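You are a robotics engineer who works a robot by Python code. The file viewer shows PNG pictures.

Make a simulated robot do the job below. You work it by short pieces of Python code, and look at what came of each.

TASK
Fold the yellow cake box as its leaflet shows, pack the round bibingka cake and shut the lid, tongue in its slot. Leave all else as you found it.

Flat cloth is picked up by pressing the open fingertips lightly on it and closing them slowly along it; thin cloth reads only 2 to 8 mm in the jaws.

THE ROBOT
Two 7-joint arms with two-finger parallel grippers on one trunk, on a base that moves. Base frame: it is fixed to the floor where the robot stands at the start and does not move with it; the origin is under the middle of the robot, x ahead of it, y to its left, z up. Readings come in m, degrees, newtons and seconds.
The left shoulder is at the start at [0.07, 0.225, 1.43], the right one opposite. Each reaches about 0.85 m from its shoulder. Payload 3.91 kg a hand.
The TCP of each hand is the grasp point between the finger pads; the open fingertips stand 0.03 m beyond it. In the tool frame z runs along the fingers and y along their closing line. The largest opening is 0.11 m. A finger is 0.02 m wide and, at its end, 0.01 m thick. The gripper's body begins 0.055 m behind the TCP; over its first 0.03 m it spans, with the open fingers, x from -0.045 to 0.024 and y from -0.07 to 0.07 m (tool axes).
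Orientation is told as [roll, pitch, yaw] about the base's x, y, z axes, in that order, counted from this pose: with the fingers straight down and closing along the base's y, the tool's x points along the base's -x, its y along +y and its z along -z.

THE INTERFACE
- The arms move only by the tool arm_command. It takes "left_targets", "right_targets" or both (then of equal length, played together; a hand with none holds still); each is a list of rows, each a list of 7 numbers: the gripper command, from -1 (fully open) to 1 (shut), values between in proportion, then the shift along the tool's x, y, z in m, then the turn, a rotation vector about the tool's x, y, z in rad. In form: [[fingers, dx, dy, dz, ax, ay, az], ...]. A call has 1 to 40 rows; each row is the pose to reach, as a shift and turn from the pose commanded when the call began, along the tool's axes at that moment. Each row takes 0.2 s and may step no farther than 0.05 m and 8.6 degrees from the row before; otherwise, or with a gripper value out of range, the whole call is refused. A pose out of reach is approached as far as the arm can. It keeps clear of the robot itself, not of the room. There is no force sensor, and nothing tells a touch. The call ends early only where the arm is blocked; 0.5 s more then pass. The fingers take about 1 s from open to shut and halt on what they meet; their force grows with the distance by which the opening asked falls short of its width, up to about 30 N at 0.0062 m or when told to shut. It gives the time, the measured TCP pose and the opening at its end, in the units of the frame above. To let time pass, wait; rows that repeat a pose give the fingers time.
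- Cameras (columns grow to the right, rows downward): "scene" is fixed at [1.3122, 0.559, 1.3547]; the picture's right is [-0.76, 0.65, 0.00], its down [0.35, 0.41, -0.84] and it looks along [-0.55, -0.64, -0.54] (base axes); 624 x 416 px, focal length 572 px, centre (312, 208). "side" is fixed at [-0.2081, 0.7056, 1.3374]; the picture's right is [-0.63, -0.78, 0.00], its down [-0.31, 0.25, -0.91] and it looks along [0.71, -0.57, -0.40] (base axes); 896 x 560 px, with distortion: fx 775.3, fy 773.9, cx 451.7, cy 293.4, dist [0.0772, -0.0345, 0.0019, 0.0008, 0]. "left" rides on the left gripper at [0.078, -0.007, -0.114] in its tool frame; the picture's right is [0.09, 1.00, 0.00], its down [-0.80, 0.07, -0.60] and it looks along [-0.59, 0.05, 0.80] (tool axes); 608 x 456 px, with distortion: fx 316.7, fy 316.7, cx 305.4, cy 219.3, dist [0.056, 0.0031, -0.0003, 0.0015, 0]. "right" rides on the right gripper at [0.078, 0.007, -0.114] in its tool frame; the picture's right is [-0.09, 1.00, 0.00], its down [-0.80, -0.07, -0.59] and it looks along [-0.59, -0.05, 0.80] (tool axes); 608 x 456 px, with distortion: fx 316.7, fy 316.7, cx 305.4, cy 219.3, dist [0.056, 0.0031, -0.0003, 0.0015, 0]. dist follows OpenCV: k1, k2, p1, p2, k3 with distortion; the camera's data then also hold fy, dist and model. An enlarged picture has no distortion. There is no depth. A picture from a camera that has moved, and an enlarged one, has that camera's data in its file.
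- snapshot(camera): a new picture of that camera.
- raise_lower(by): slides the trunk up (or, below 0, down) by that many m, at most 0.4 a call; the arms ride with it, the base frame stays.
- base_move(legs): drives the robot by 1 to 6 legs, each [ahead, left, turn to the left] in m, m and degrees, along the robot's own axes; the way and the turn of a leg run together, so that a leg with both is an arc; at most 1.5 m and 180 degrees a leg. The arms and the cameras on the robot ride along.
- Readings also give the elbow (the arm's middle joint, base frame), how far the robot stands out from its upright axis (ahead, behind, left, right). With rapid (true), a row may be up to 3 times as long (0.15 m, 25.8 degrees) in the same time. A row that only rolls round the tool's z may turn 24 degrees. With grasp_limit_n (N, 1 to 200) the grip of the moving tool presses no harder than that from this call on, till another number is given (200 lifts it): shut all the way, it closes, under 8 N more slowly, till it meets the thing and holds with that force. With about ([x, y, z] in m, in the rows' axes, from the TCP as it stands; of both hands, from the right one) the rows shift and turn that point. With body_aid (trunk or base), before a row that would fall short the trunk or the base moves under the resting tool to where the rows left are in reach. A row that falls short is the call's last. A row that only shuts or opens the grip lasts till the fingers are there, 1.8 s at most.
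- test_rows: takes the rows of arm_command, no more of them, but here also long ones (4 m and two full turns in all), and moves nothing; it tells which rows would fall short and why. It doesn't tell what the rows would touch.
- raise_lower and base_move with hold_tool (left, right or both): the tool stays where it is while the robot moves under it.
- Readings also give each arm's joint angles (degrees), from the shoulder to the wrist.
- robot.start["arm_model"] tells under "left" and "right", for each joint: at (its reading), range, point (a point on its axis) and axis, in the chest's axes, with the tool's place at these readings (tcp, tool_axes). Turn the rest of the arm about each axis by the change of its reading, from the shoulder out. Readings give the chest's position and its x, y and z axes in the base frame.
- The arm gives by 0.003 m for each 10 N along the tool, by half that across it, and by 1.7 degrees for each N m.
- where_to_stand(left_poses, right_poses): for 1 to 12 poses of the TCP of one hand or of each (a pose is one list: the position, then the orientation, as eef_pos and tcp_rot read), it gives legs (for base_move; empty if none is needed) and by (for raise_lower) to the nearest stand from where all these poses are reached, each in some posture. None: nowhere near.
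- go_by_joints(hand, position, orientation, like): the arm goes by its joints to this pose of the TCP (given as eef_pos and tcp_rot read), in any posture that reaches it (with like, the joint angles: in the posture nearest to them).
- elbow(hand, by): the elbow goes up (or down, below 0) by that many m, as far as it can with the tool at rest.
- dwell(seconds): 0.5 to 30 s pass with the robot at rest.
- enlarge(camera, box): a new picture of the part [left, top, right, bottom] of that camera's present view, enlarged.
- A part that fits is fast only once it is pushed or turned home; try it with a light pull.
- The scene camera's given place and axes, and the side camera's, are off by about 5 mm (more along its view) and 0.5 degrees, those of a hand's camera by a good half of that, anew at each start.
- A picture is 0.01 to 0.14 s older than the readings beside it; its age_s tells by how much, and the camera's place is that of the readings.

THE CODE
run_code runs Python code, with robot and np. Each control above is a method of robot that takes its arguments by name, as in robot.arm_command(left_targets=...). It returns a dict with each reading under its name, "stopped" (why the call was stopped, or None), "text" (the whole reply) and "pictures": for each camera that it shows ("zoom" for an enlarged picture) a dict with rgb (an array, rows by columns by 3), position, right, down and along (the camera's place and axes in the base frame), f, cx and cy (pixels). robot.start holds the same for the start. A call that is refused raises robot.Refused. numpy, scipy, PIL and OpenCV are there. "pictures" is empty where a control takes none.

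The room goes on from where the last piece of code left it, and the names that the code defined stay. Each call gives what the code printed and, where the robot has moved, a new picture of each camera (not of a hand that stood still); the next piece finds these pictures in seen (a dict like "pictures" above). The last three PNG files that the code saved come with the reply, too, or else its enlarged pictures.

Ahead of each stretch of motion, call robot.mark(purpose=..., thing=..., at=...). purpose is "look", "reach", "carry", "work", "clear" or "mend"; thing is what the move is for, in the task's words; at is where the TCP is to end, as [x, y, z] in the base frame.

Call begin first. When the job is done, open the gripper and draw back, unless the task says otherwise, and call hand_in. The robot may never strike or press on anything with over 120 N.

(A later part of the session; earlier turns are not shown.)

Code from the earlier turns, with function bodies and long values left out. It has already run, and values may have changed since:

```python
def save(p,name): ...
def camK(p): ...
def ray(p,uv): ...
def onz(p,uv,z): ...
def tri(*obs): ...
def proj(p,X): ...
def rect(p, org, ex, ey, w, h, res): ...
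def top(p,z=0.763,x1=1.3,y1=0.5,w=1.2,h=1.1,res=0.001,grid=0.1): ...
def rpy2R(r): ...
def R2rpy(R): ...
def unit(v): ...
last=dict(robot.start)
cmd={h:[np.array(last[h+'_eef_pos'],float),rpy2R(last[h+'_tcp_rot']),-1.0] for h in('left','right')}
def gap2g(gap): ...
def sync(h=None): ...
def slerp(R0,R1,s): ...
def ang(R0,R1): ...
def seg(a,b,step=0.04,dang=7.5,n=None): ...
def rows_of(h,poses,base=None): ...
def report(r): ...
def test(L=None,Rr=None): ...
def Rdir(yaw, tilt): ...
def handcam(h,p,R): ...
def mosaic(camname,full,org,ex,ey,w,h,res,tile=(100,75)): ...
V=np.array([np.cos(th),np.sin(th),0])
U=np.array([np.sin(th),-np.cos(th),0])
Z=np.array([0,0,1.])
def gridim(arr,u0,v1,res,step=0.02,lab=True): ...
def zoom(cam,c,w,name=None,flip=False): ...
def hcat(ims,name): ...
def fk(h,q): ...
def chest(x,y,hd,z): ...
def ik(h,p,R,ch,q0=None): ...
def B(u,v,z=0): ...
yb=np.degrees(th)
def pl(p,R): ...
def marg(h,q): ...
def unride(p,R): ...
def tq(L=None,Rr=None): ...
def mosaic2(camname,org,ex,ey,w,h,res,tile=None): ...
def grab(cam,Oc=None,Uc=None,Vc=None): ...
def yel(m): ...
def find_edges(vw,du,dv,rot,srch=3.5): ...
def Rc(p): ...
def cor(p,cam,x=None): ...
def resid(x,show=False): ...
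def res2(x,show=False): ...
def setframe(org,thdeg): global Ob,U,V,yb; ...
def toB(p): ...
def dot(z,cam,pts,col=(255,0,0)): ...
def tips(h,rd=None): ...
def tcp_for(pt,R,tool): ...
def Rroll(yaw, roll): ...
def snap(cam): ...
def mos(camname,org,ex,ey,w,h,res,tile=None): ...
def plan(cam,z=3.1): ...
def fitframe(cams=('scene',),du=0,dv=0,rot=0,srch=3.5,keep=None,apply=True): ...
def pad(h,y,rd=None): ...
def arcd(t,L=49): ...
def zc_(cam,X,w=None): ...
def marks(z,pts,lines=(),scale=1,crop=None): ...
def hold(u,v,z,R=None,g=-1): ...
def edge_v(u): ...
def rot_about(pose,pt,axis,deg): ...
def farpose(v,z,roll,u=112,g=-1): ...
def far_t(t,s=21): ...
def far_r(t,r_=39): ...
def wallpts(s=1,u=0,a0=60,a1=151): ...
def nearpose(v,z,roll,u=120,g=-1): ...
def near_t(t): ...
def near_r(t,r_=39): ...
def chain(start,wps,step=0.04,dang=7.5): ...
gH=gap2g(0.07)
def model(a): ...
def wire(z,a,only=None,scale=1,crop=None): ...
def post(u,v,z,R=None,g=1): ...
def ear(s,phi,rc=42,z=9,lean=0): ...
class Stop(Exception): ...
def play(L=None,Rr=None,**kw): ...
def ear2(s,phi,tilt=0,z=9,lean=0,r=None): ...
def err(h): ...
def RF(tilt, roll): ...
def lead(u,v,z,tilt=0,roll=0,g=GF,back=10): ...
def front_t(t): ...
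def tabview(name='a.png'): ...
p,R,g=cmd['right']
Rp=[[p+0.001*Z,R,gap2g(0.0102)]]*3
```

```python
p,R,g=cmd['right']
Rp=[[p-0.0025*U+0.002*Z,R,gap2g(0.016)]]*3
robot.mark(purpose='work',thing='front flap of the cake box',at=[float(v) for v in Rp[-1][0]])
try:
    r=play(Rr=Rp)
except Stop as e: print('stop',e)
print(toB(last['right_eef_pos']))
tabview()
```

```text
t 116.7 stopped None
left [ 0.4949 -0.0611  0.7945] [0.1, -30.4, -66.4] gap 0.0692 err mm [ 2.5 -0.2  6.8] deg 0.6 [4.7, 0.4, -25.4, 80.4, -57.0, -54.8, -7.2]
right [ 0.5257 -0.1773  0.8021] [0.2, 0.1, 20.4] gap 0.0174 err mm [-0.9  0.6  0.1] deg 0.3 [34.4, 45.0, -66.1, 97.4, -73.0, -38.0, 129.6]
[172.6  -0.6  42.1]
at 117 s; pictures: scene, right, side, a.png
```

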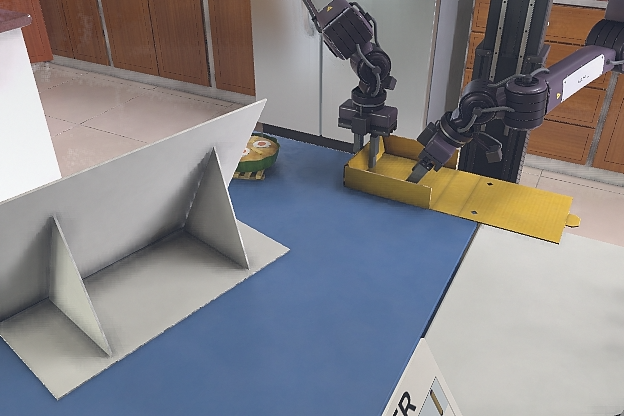

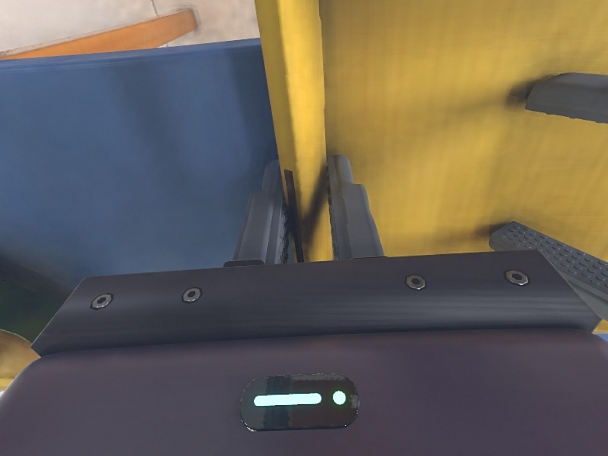

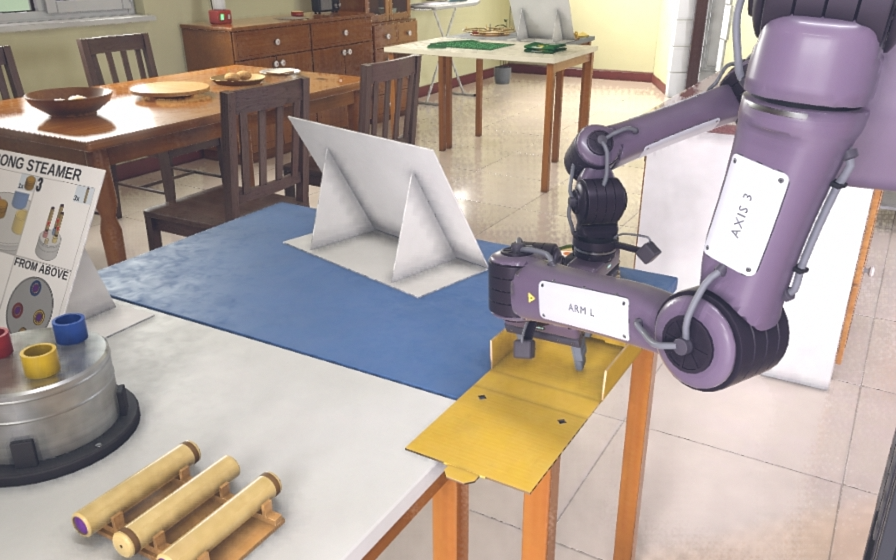

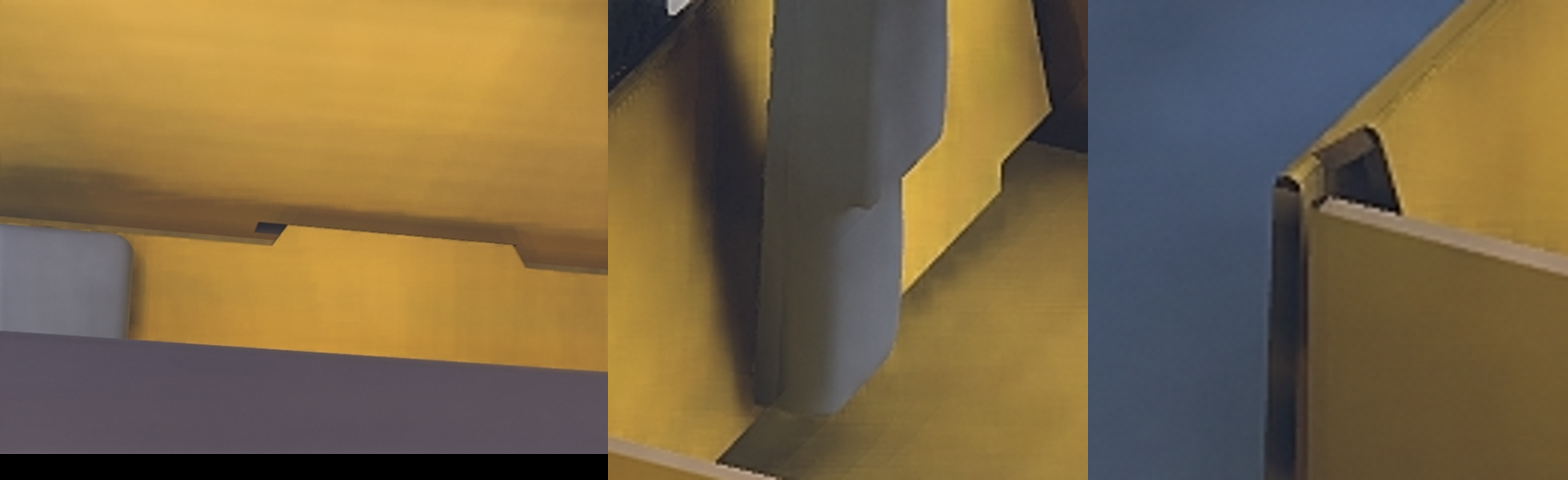

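```python
print(toB(cmd['right'][0]),cmd['right'][2])
def pinch(u,v,z,tilt,g): 
    R=RF(tilt,0);return [tcp_for(B(u,v,z),R,(0,0,30)),R,g]
g16=cmd['right'][2]
Rp=chain(cmd['right'],[pinch(173.5,-42,16,28,g16)+[6]])
RP=Rdir(yb-90,10)
def press(z,u=173,v=60): return [tcp_for(B(u,v,z),RP,(0,0,30)),RP,1]
c0=cmd['left']
Lp=[[c0[0]+0.012*Z,c0[1],gH]]
Lp+=chain(Lp[0],[[tcp_for(B(95,25,45),Rdir(yb-90,22),(0,0,30)),Rdir(yb-90,22),1,3],press(72,140,52)+[2],press(68)+[2],press(57)+[2]])
for p in Lp[1:]: p[2]=1
n=len(Lp)
print(tq([c0]*6+Lp+[press(30)],Rp+[Rp[-1]]*(n+1)))
```

```text
[173.4   0.   42. ] 0.7090909090909091
left hand would fall short: row 17 (row 17: the arm would meet the robot's body; short by 0.026 m and 0.0 degrees; the last pose is in reach with the trunk moved by -0.35 m; with body_aid the robot looks for a place from which the rows are in reach)
at 117 s; pictures: scene, side
```

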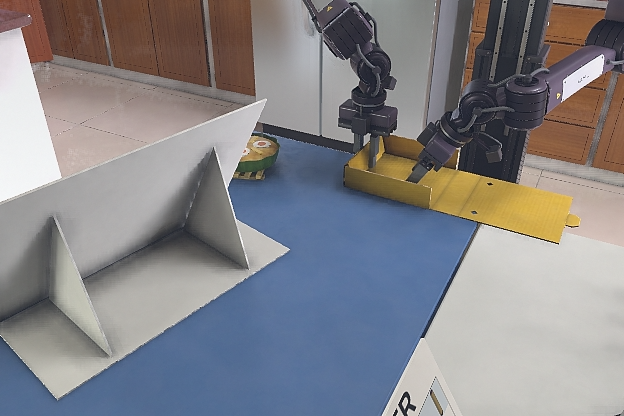

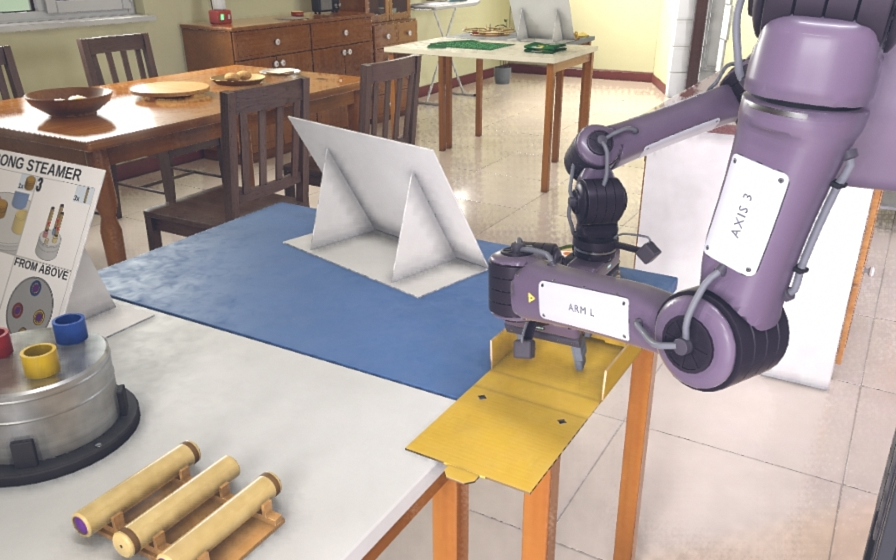

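```python
for vt,tl,vl in[(-42,28,70),(-43,35,65),(-43,35,72),(-40,42,68)]:
    Rp=chain(cmd['right'],[pinch(173.5,vt,18,tl,g16)+[6]])
    Lq=Lp[:4]+[press(72,140,vl-8),press(68,173,vl),press(50,173,vl),press(40,173,vl),press(30,173,vl),press(24,173,vl)]
    print(vt,tl,vl,tq([c0]*6+Lq,Rp+[Rp[-1]]*len(Lq))[:170])
```

```text
-42 28 70 left hand would fall short: row 13, 14, 15, 16 (row 13: the arm would meet the robot's body; short by 0.018 m and 0.0 degrees; the last pose is in reach with the trunk mo
-43 35 65 left hand would fall short: row 13, 14, 15, 16 (row 13: the arm would meet the robot's body; short by 0.018 m and 0.0 degrees; the last pose is in reach with the trunk mo
-43 35 72 left hand would fall short: row 12, 13, 14, 15, 16 (row 12: the arm would meet the robot's body; short by 0.012 m and 0.0 degrees; the last pose is in reach with the trun
-40 42 68 left hand would fall short: row 13, 14, 15, 16 (row 13: the arm would meet the robot's body; short by 0.018 m and 0.0 degrees; the last pose is in reach with the trunk mo
at 117 s; pictures: scene, side
```

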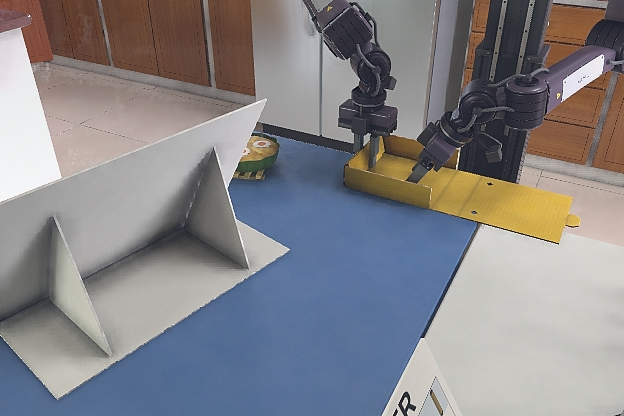

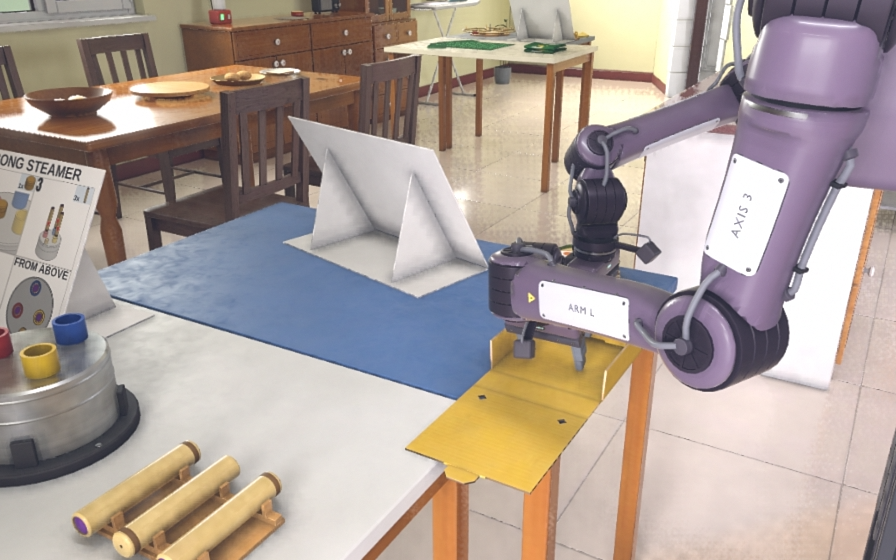

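```python
Rp=chain(cmd['right'],[pinch(173.5,-43,18,35,g16)+[6]])
def press2(z,u,v,R): return [tcp_for(B(u,v,z),R,(0,0,30)),R,1]
for yaw,tl,vl in[(-90,10,45),(-90,0,50),(-90,0,60),(-60,10,50),(-45,10,55),(-45,15,55),(0,0,60),(0,8,60)]:
    R=Rdir(yb+yaw,tl)
    Lq=Lp[:4]+[press2(72,140,vl-8,R)]+[press2(z,173,vl,R) for z in(68,50,40,30,24)]
    print(yaw,tl,vl,tq([c0]*6+Lq,Rp+[Rp[-1]]*len(Lq))[:140])
```

```text
-90 10 45 left hand would fall short: row 15, 16 (row 15: the arm would meet the robot's body; short by 0.01 m and 0.0 degrees; the last pose is in re
-90 0 50 left hand would fall short: row 12, 13, 14, 15, 16 (row 12: the arm would meet the robot's body; short by 0.035 m and 1.0 degrees; no clear 
-90 0 60 left hand would fall short: row 11, 12, 13, 14, 15, 16 (row 11: the arm would meet the robot's body; short by 0.004 m and 1.0 degrees; no cl
-60 10 50 left hand would fall short: row 16 (row 16: the arm would meet the robot's body; short by 0.004 m and 0.0 degrees; the last pose is in reach
-45 10 55 left hand would fall short: row 14, 15, 16 (row 14: the arm would meet the robot's body; short by 0.009 m and 0.0 degrees; the last pose is 
-45 15 55 every row is in reach
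0 0 60 left hand would fall short: row 11, 12, 13, 14, 15, 16 (row 11: the arm would meet the robot's body; short by 0.003 m and 5.0 degrees; no cl
0 8 60 left hand would fall short: row 12, 13, 14, 15, 16 (row 12: the arm would meet the robot's body; short by 0.033 m and 0.0 degrees; no clear
at 117 s; pictures: scene, side
```

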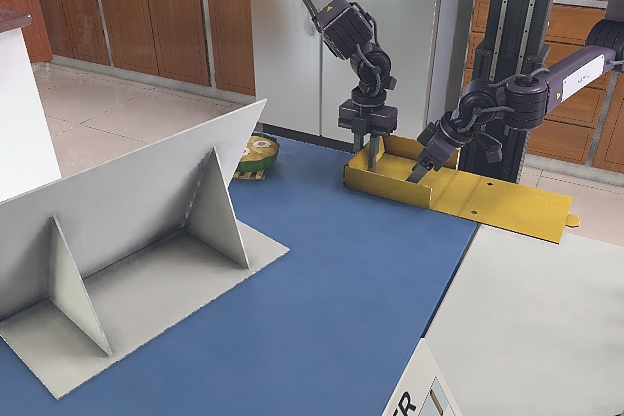

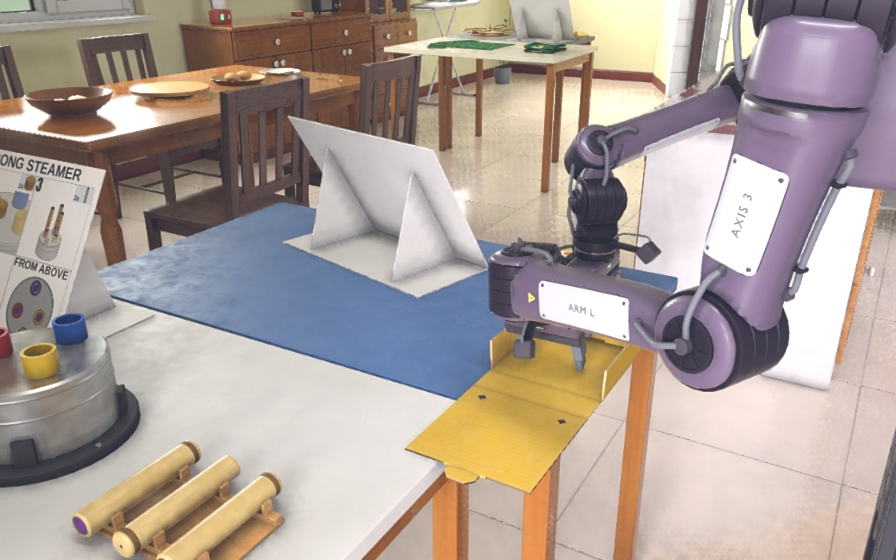

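```python
for yaw,tl,vl in[(-90,15,50),(-90,18,55),(-90,15,42),(-90,13,42)]:
    R=Rdir(yb+yaw,tl)
    Lq=Lp[:4]+[press2(72,140,vl-8,R)]+[press2(z,173,vl,R) for z in(68,50,40,30,24)]
    print(yaw,tl,vl,tq([c0]*6+Lq,Rp+[Rp[-1]]*len(Lq))[:140])
```

```text
-90 15 50 every row is in reach
-90 18 55 every row is in reach
-90 15 42 every row is in reach
-90 13 42 every row is in reach
at 117 s; pictures: scene, side
```

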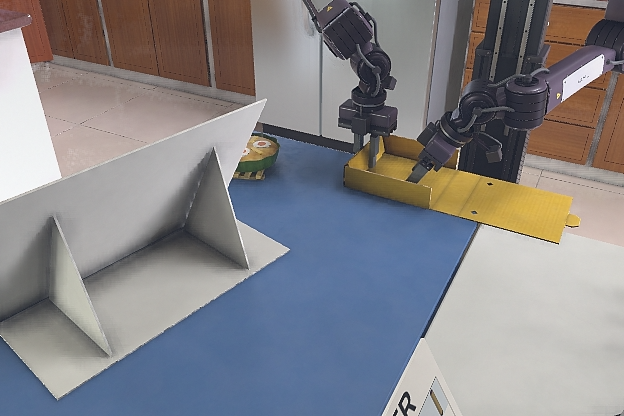

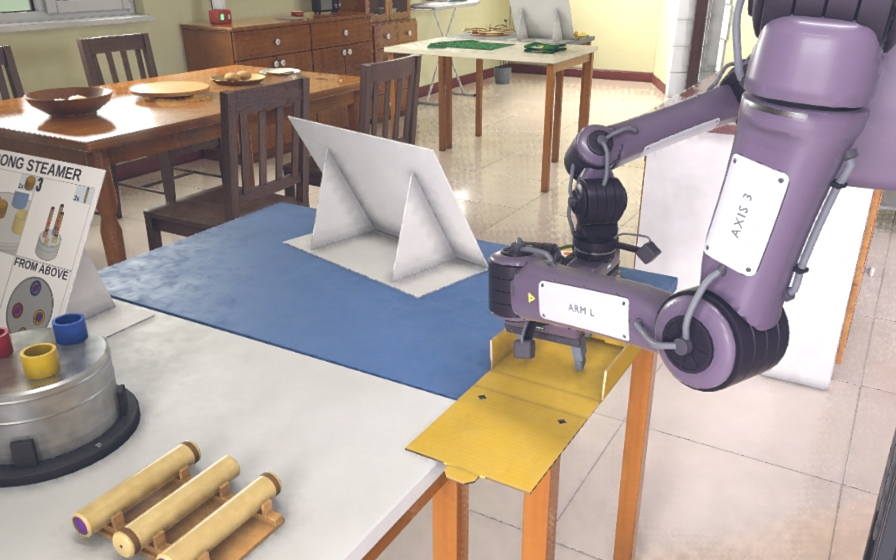

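```python
g10=gap2g(0.0102)
Rp=chain(cmd['right'],[pinch(173.5,-42,17,33,g16)+[6],pinch(176.3,-42,17,33,g10)+[2]])
robot.mark(purpose='work',thing='front flap of the cake box',at=[float(v) for v in Rp[-1][0]])
r=play(Rr=Rp)
RP=Rdir(yb-90,15)
c0=cmd['left']
Lp=[[c0[0]+0.012*Z,c0[1],gH]]
Lp+=chain(Lp[0],[[tcp_for(B(95,22,45),Rdir(yb-90,24),(0,0,30)),Rdir(yb-90,24),1,3],press2(72,140,42,RP)+[2],press2(68,173,48,RP)+[2],press2(59,173,48,RP)+[2]])
for p in Lp[1:]: p[2]=1
t=tq(Lp);print(t)
if 'every row' in t:
    robot.mark(purpose='reach',thing='rim of the front wall',at=[float(v) for v in Lp[-1][0]])
    r=play(Lp)
def tabview(name='a.png'):
    zb_=zc_('scene',B(171,0,25),104);zs=zc_('side',B(171,0,20),149)
    hcat([marks(zb_,[],scale=2,crop=(B(171,5,22),190)),marks(zs,[],scale=2,crop=(B(171,0,20),190))],name)
tabview()
```

```text
t 119.3 stopped None
left [ 0.4917 -0.0618  0.7942] [0.2, -30.3, -67.3] gap 0.0694 err mm [-0.7 -0.9  6.5] deg 0.8 [5.0, 0.3, -25.2, 79.9, -58.1, -54.9, -7.2]
right [ 0.4724 -0.1999  0.8023] [0.3, -32.9, 20.5] gap 0.0106 err mm [-0.6  1.2  0.1] deg 0.3 [28.1, 59.8, -103.6, 117.5, 30.2, -55.8, 72.7]
every row is in reach
t 123.2 stopped None
left [ 0.5666 -0.1531  0.8461] [0.1, -14.9, -69.6] gap 0.0 err mm [-2.   0.2 -1.9] deg 0.2 [44.6, -11.0, -65.0, 54.1, -67.2, -43.7, 37.4]
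right [ 0.4748 -0.2017  0.802 ] [0.2, -32.9, 20.5] gap 0.0105 err mm [ 1.8 -0.6 -0.2] deg 0.2 [28.1, 59.6, -103.8, 117.4, 30.9, -55.9, 72.3]
at 123 s; pictures: scene, right, left, side, a.png
```

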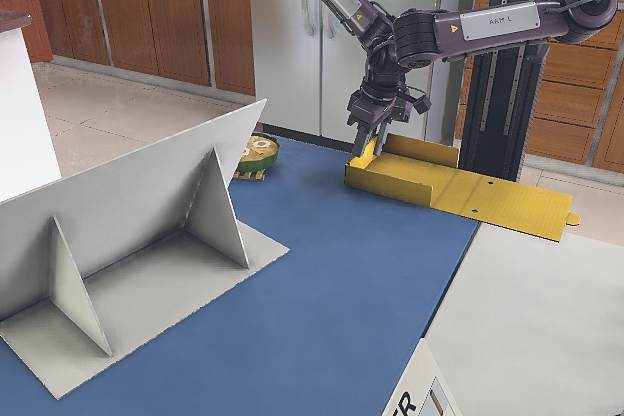

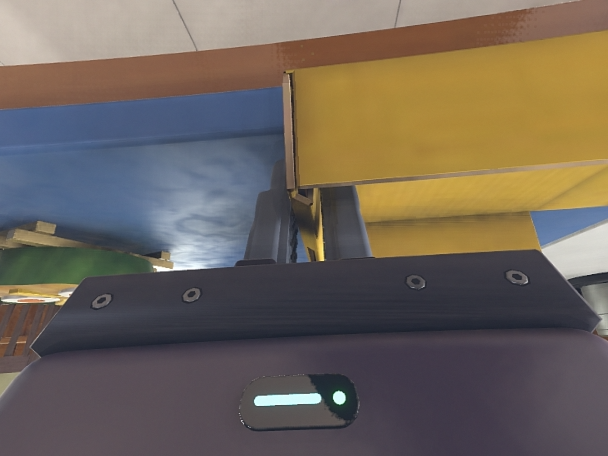

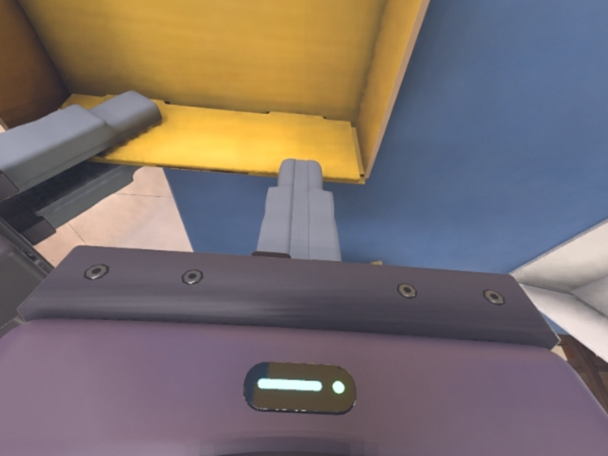

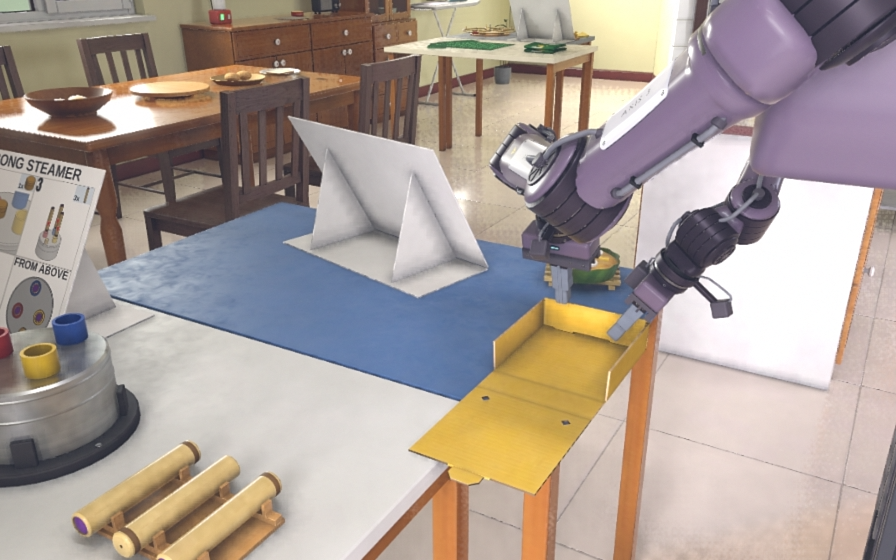

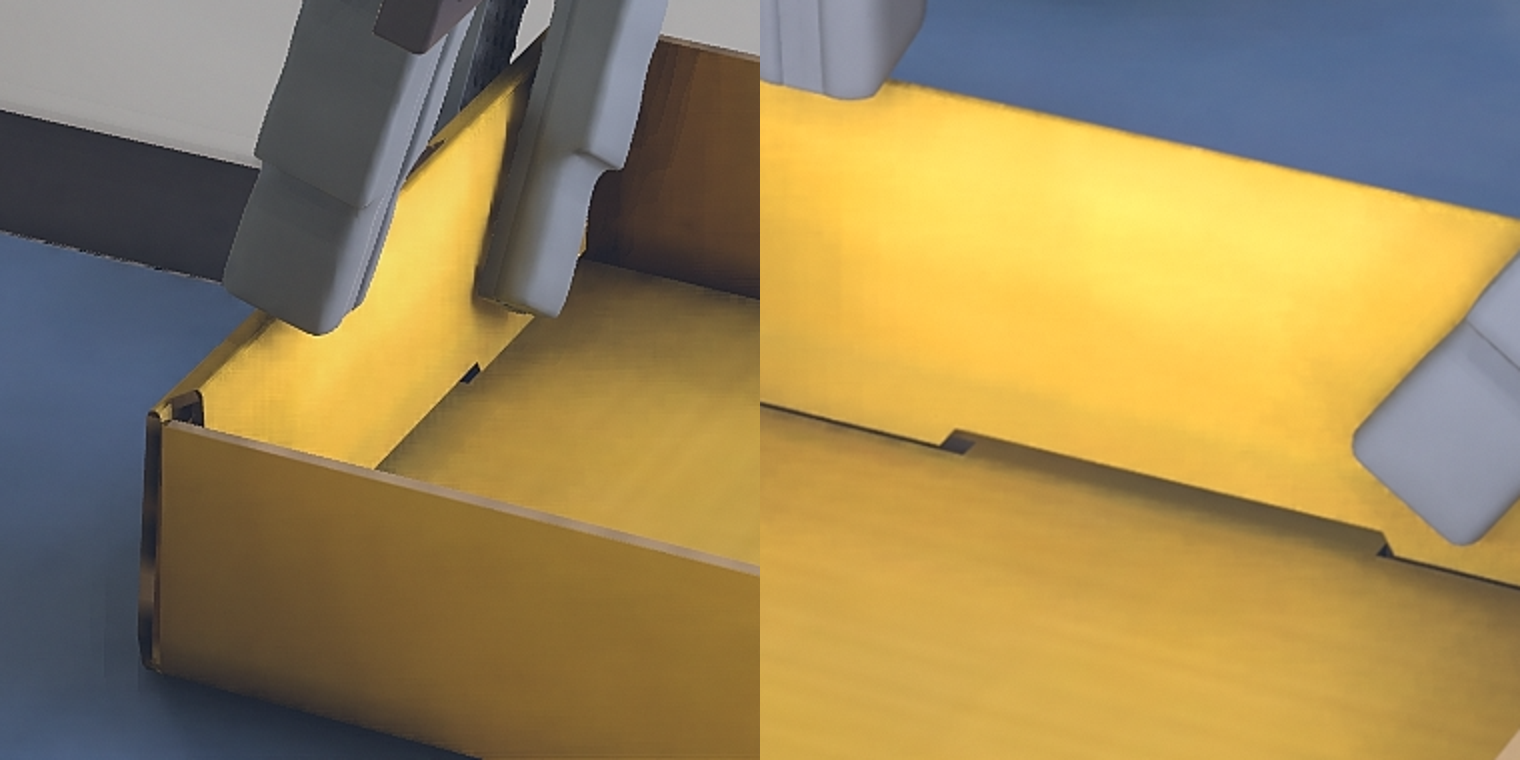

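```python
def endview(name='a.png'):
    z1=cor(zoom('right',(305,195),102),'right');zs=zc_('side',B(171,35,10),149);zl=zc_('left',B(171,45,3),102)
    hcat([z1['rgb'][::-1,::-1].copy(),marks(zs,[],scale=3,crop=(B(171,40,4),76)),zl['rgb'][::-1,::-1].copy()],name)
endview()
```

```text
at 123 s; pictures: a.png
```

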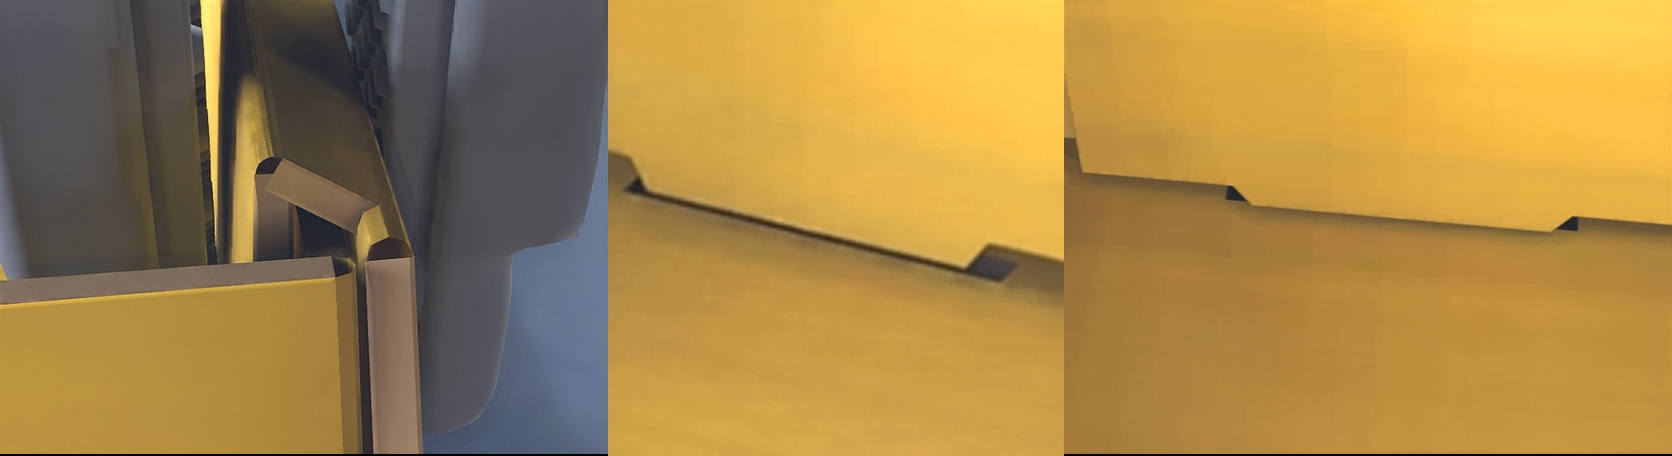

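```python
print('left tip',toB(np.array(last['left_eef_pos'])+rpy2R(last['left_tcp_rot'])@np.array([0,0,0.03])))
sync('left');cmd['left'][2]=1
def prs(z): return press2(z,173.5+0.11*max(0,55-z),48,RP)
Lp=[prs(z) for z in(54,50,46)]
robot.mark(purpose='work',thing='rim of the front wall',at=[float(v) for v in Lp[-1][0]])
r=play(Lp)
def ltip(): return toB(np.array(last['left_eef_pos'])+rpy2R(last['left_tcp_rot'])@np.array([0,0,0.03]))
print(ltip());endview('a.png')
p,R,g=cmd['right']
r=play(Rr=[[p+0.0005*U,R,gap2g(0.005)]]*3)
print(ltip());endview('b.png')
```

```text
left tip [172.   46.2  57.1]
t 124.0 stopped None
left [ 0.5692 -0.1559  0.8431] [0.3, -15.0, -69.7] gap 0.0 err mm [ 0.  -1.2  8.1] deg 0.4 [44.9, -11.9, -65.4, 52.1, -65.6, -42.9, 35.8]
right [ 0.4748 -0.2019  0.8019] [0.1, -33.0, 20.5] gap 0.0112 err mm [ 1.8 -0.8 -0.3] deg 0.1 [28.1, 59.7, -103.7, 117.2, 30.7, -55.8, 72.5]
[175.6  47.7  54.1]
t 125.2 stopped None
left [ 0.5693 -0.1562  0.8429] [0.3, -15.0, -69.7] gap 0.0 err mm [ 0.1 -1.5  7.9] deg 0.4 [44.9, -11.8, -65.4, 52.1, -65.7, -42.9, 35.8]
right [ 0.4754 -0.2034  0.8024] [0.4, -33.0, 20.5] gap 0.0085 err mm [ 2.2 -1.8  0.2] deg 0.4 [28.0, 59.9, -103.7, 117.3, 30.6, -55.5, 72.7]
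[175.9  47.7  53.9]
at 125 s; pictures: scene, left, side, a.png, b.png
```

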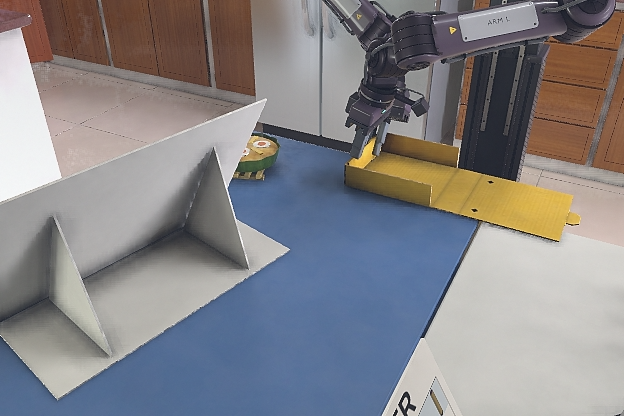

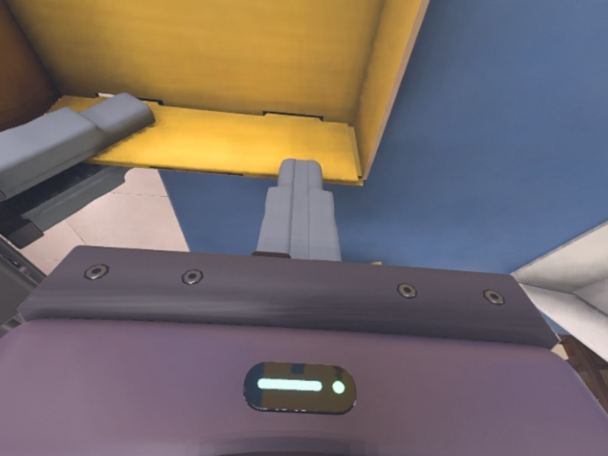

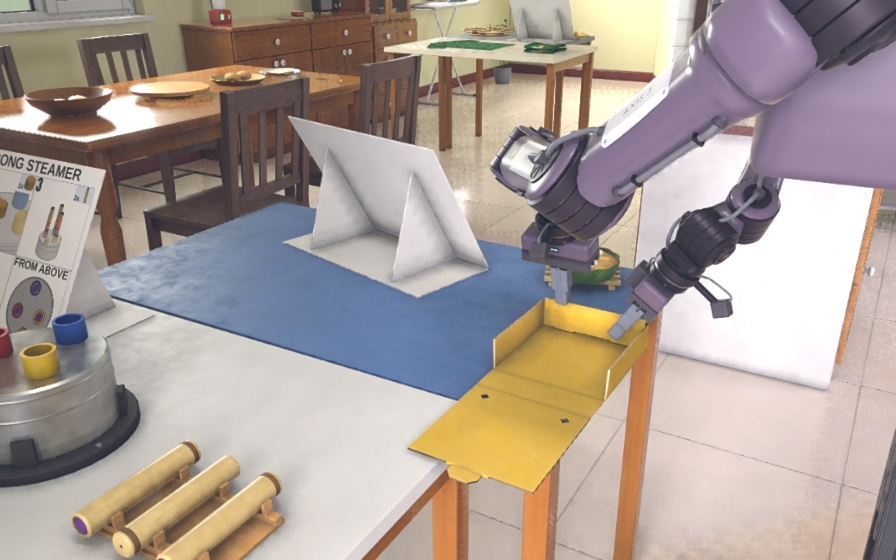

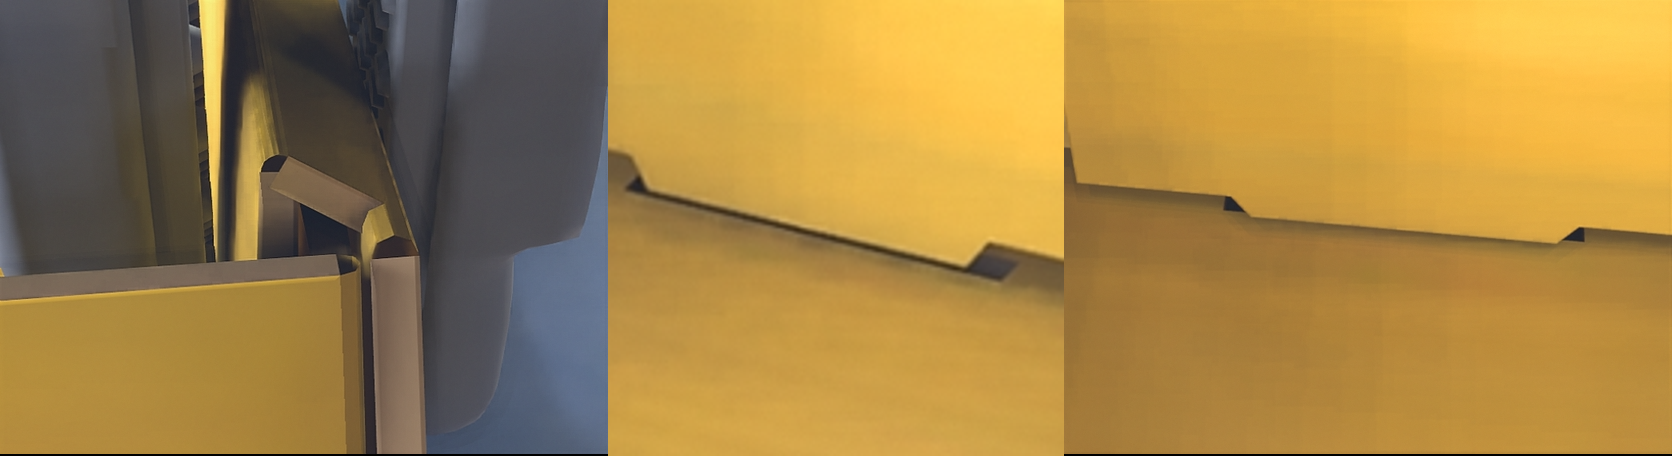

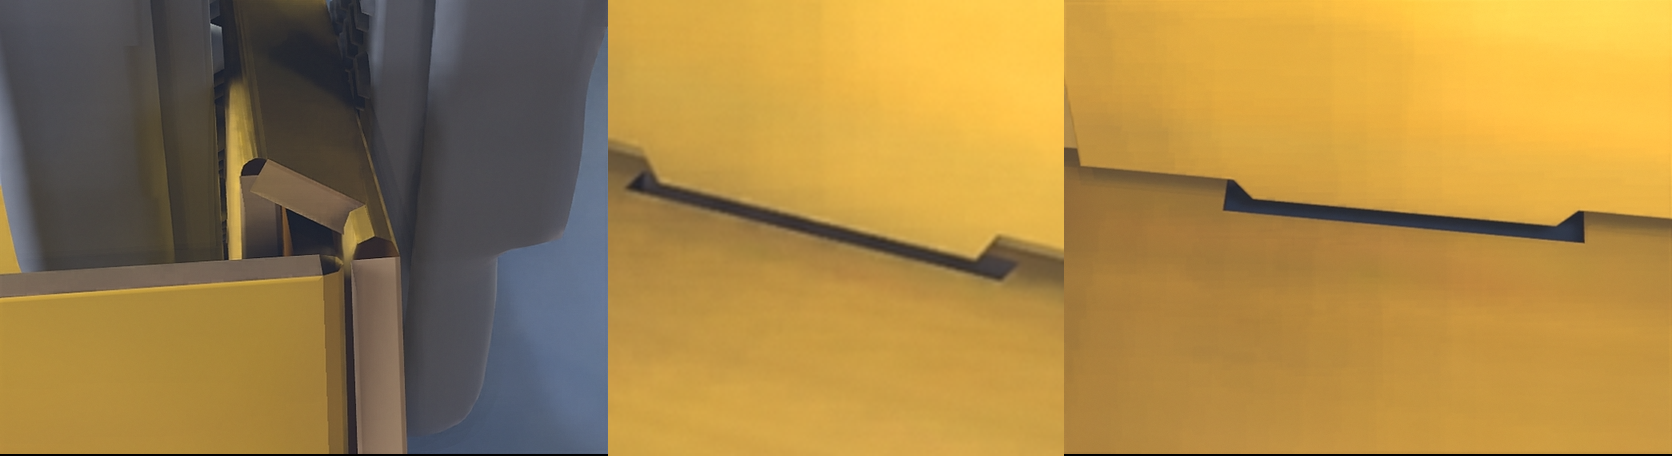

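```python
p,R,g=cmd['right']
robot.mark(purpose='work',thing='rim of the front wall',at=[float(v) for v in prs(39)[0]])
r=play(Rr=[[p,R,gap2g(0.0085)]]*3)
endview('a.png')
try:
    r=play([prs(z) for z in(43,41,39)])
except Stop as e: print('stop',e)
print(ltip());endview('b.png')
```

```text
t 127.5 stopped None
left [ 0.5693 -0.1562  0.8428] [0.3, -15.0, -69.7] gap 0.0 err mm [ 0.1 -1.5  7.8] deg 0.4 [44.9, -11.9, -65.4, 52.0, -65.5, -42.9, 35.7]
right [ 0.4725 -0.2012  0.8034] [0.4, -33.0, 20.1] gap 0.0087 err mm [-0.7  0.4  1.2] deg 0.4 [27.9, 59.9, -103.7, 117.4, 30.9, -55.6, 72.6]
t 128.6 stopped None
left [ 0.5702 -0.1566  0.8411] [0.3, -15.3, -69.9] gap 0.0 err mm [ 0.8 -1.2 13.1] deg 0.6 [44.9, -12.1, -65.6, 51.3, -64.9, -42.4, 34.9]
right [ 0.4727 -0.2014  0.803 ] [0.6, -32.9, 20.3] gap 0.0096 err mm [-0.5  0.2  0.8] deg 0.5 [27.8, 60.2, -103.3, 117.3, 29.8, -55.1, 73.2]
[176.8  48.4  52.2]
at 129 s; pictures: scene, side, a.png, b.png
```

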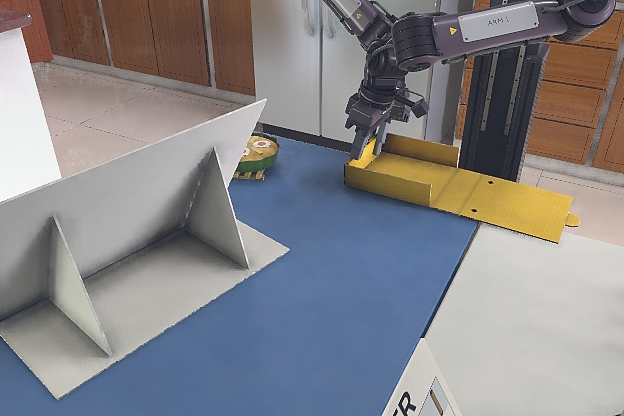

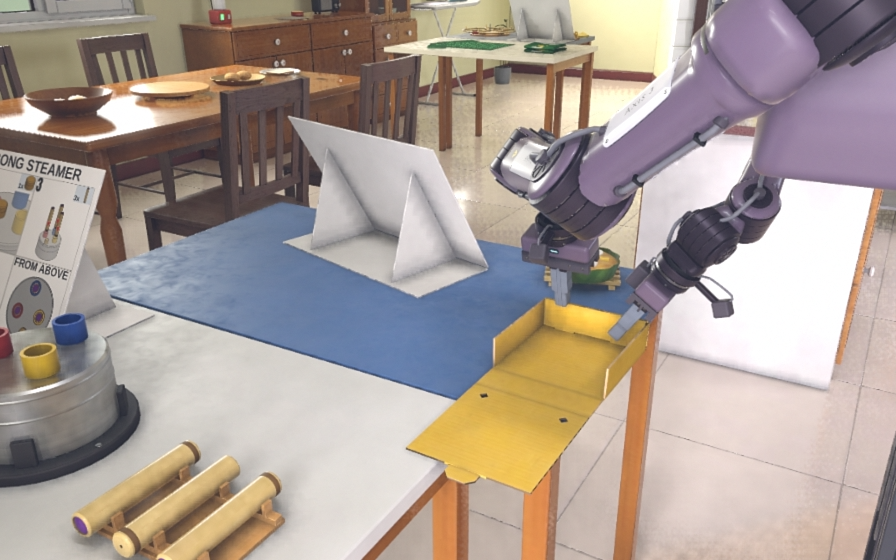

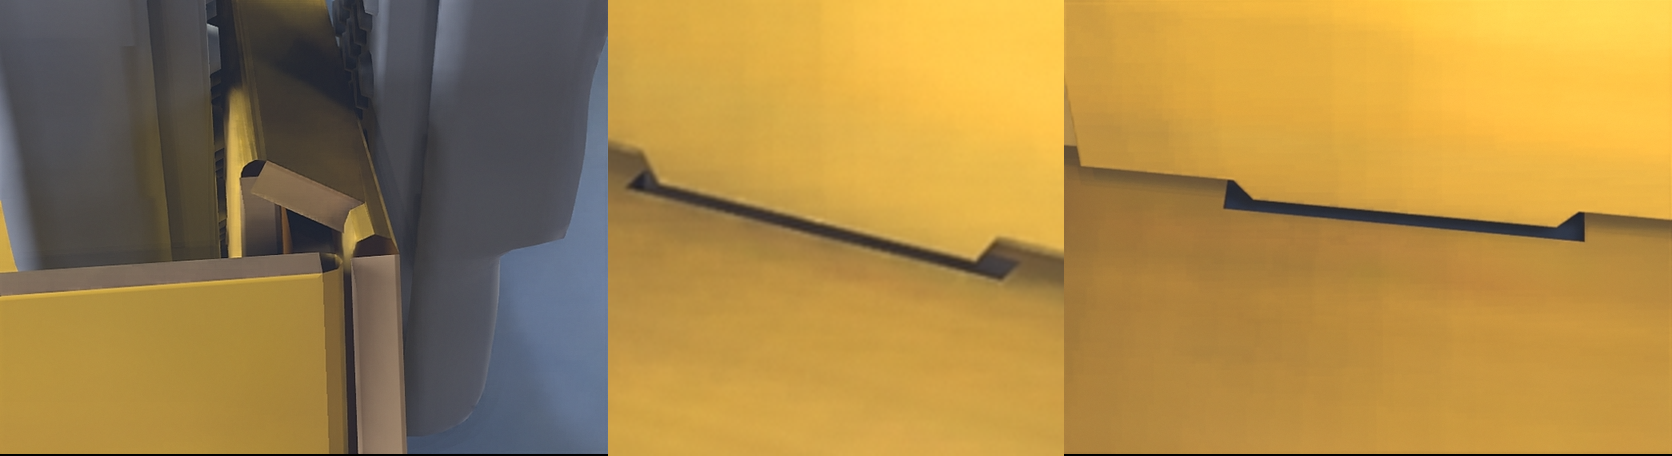

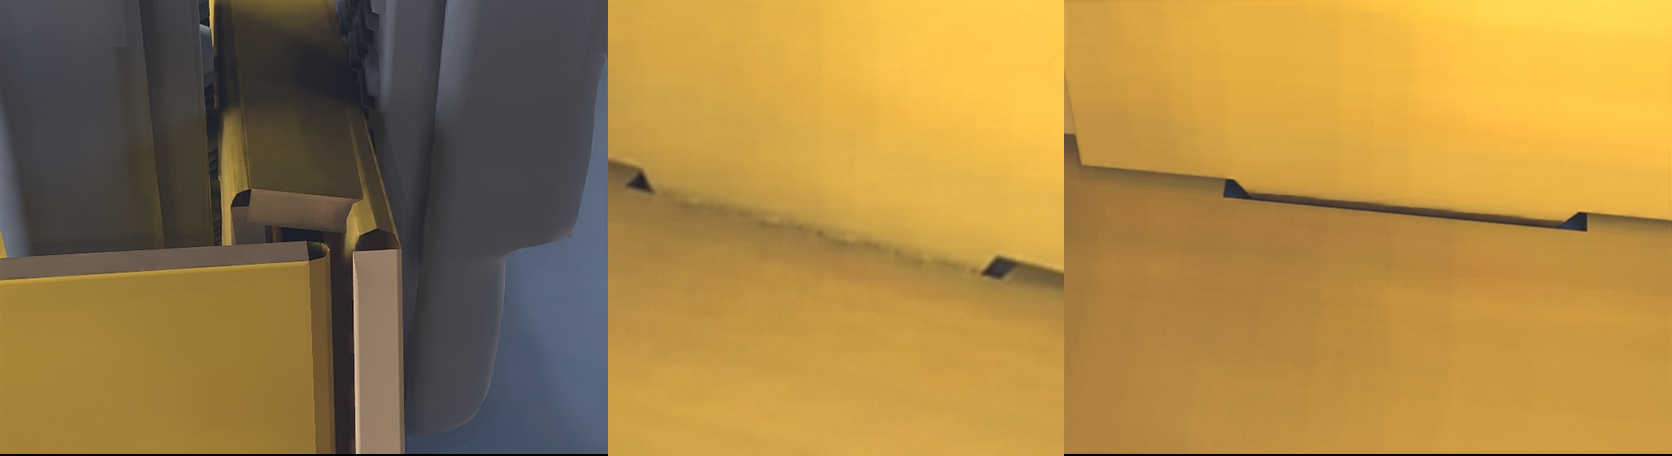

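```python
robot.mark(purpose='work',thing='rim of the front wall',at=[float(v) for v in prs(34)[0]])
try:
    r=play([prs(z) for z in(37,35,34,34,34)])
except Stop as e: print('stop',e)
print(ltip());endview('a.png')
robot.mark(purpose='clear',thing='rim of the front wall',at=[float(v) for v in prs(60)[0]])
r=play(seg(cmd['left'],prs(59),n=4))
print(ltip());endview('b.png')
```

```text
t 129.8 stopped None
left [ 0.5701 -0.1563  0.8407] [0.3, -15.5, -70.0] gap 0.0 err mm [ 0.5 -0.4 17.7] deg 0.8 [45.0, -12.4, -65.5, 50.4, -64.5, -41.8, 34.2]
right [ 0.4744 -0.2023  0.8023] [0.6, -33.1, 20.3] gap 0.0098 err mm [ 1.2 -0.7  0.1] deg 0.5 [27.8, 60.3, -103.1, 117.2, 29.5, -54.9, 73.5]
[176.6  48.4  51.8]
t 131.0 stopped None
left [ 0.5698 -0.1547  0.849 ] [-0.1, -15.0, -69.4] gap 0.0 err mm [ 1.  -0.9  1. ] deg 0.1 [44.8, -11.4, -64.4, 53.7, -67.6, -43.7, 37.5]
right [ 0.4735 -0.2024  0.8027] [0.6, -32.9, 20.4] gap 0.0092 err mm [ 0.3 -0.8  0.5] deg 0.5 [27.9, 60.1, -103.6, 117.7, 30.5, -55.4, 72.5]
[174.7  48.5  60. ]
at 131 s; pictures: scene, left, side, a.png, b.png
```

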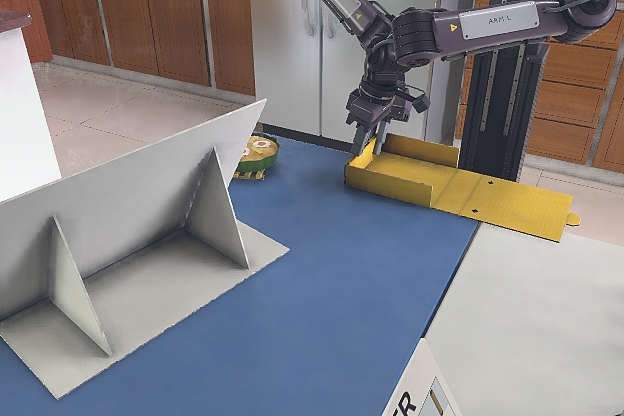

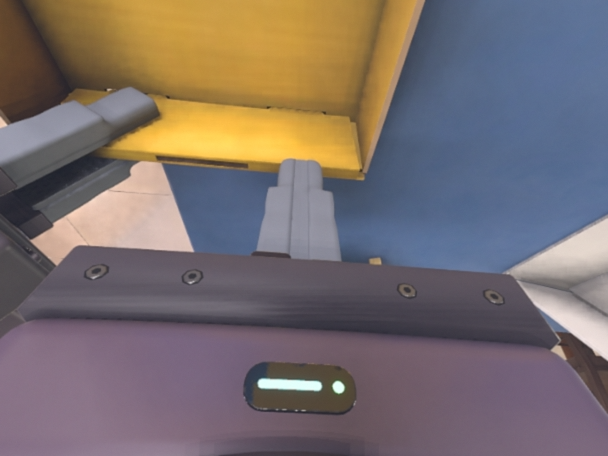

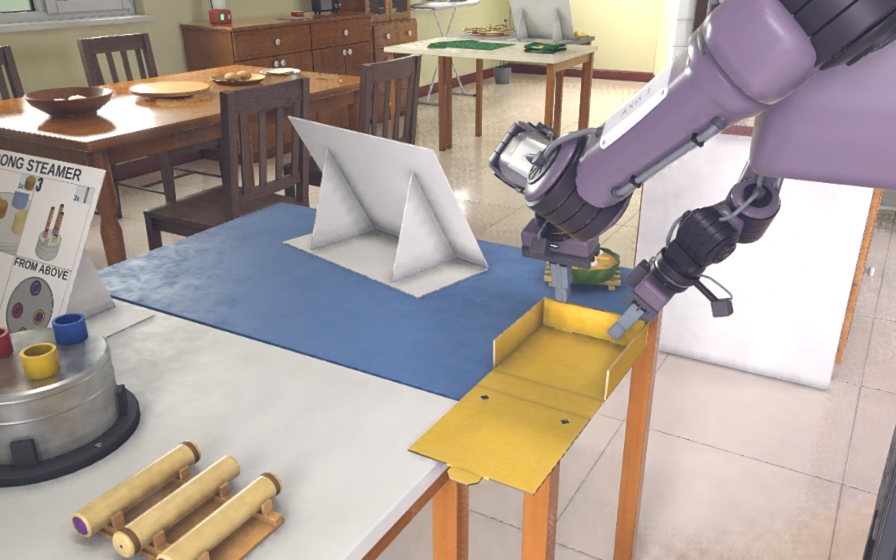

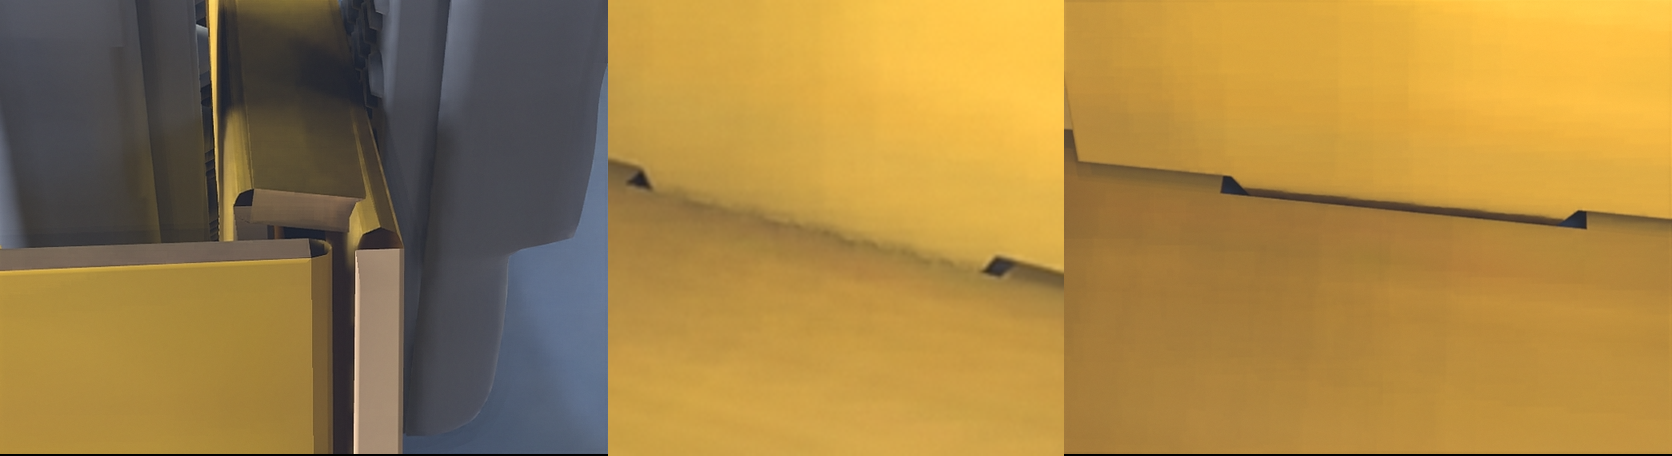

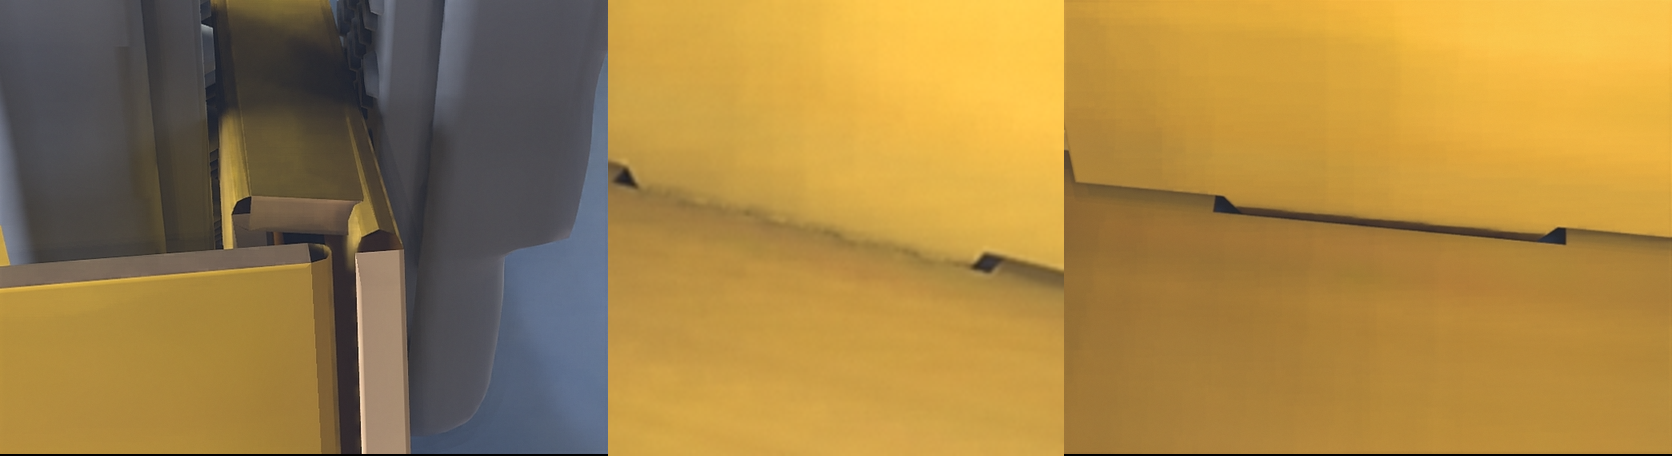

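```python
g40=gap2g(0.04)
p,R,g=cmd['right']
Rp=[[p,R,gap2g(0.022)],[p-0.008*R[:,2],R,gap2g(0.03)],[p-0.025*R[:,2],R,gap2g(0.03)],[p-0.05*R[:,2]+0.005*Z,R,gap2g(0.04)],[p-0.06*R[:,2]+0.02*Z,R,gap2g(0.05)]]
Lp=chain(cmd['left'],[[B(60,35,125),Rdir(yb-60,10),gap2g(0.04),5]])
t=tq(Lp,Rp);print(t)
robot.mark(purpose='clear',thing='front wall of the cake box',at=[float(v) for v in Rp[-1][0]])
r=play([cmd['left']]+Lp,[Rp[0]]+Rp)
fitframe(('scene','side'),0,0,0,keep=lambda e:abs(e[1])<88 and e[0]<-5,srch=4.5)
st=dict(far=88,near=88,efar=90,enear=90,front=90,rim=90,inner=90)
hcat([zc_('side',B(150,0,20),149)['rgb'],wire(zc_('scene',B(110,0,25),130),st)],'a.png')
m=mos('scene',B(-280,160,0),U,-V,0.6,0.32,0.0004);gridim(m,-0.28,0.16,0.0004).save('b.png')
```

```text
every row is in reach
t 133.9 stopped None
left [ 0.5182 -0.0603  0.8872] [0.0, -10.0, -39.4] gap 0.0401 err mm [-1.2 -0.9  2.2] deg 0.0 [47.0, 6.0, -68.5, 81.8, -83.7, -45.3, 89.0]
right [ 0.4429 -0.2113  0.8732] [0.5, -32.9, 20.5] gap 0.0505 err mm [0.3 1.8 0.7] deg 0.5 [28.5, 65.4, -110.0, 132.7, 50.0, -60.2, 54.2]
frame shift [-0.01  0.37  0.05] n 10 rms 1.16
at 134 s; pictures: scene, right, left, side, a.png, b.png
```

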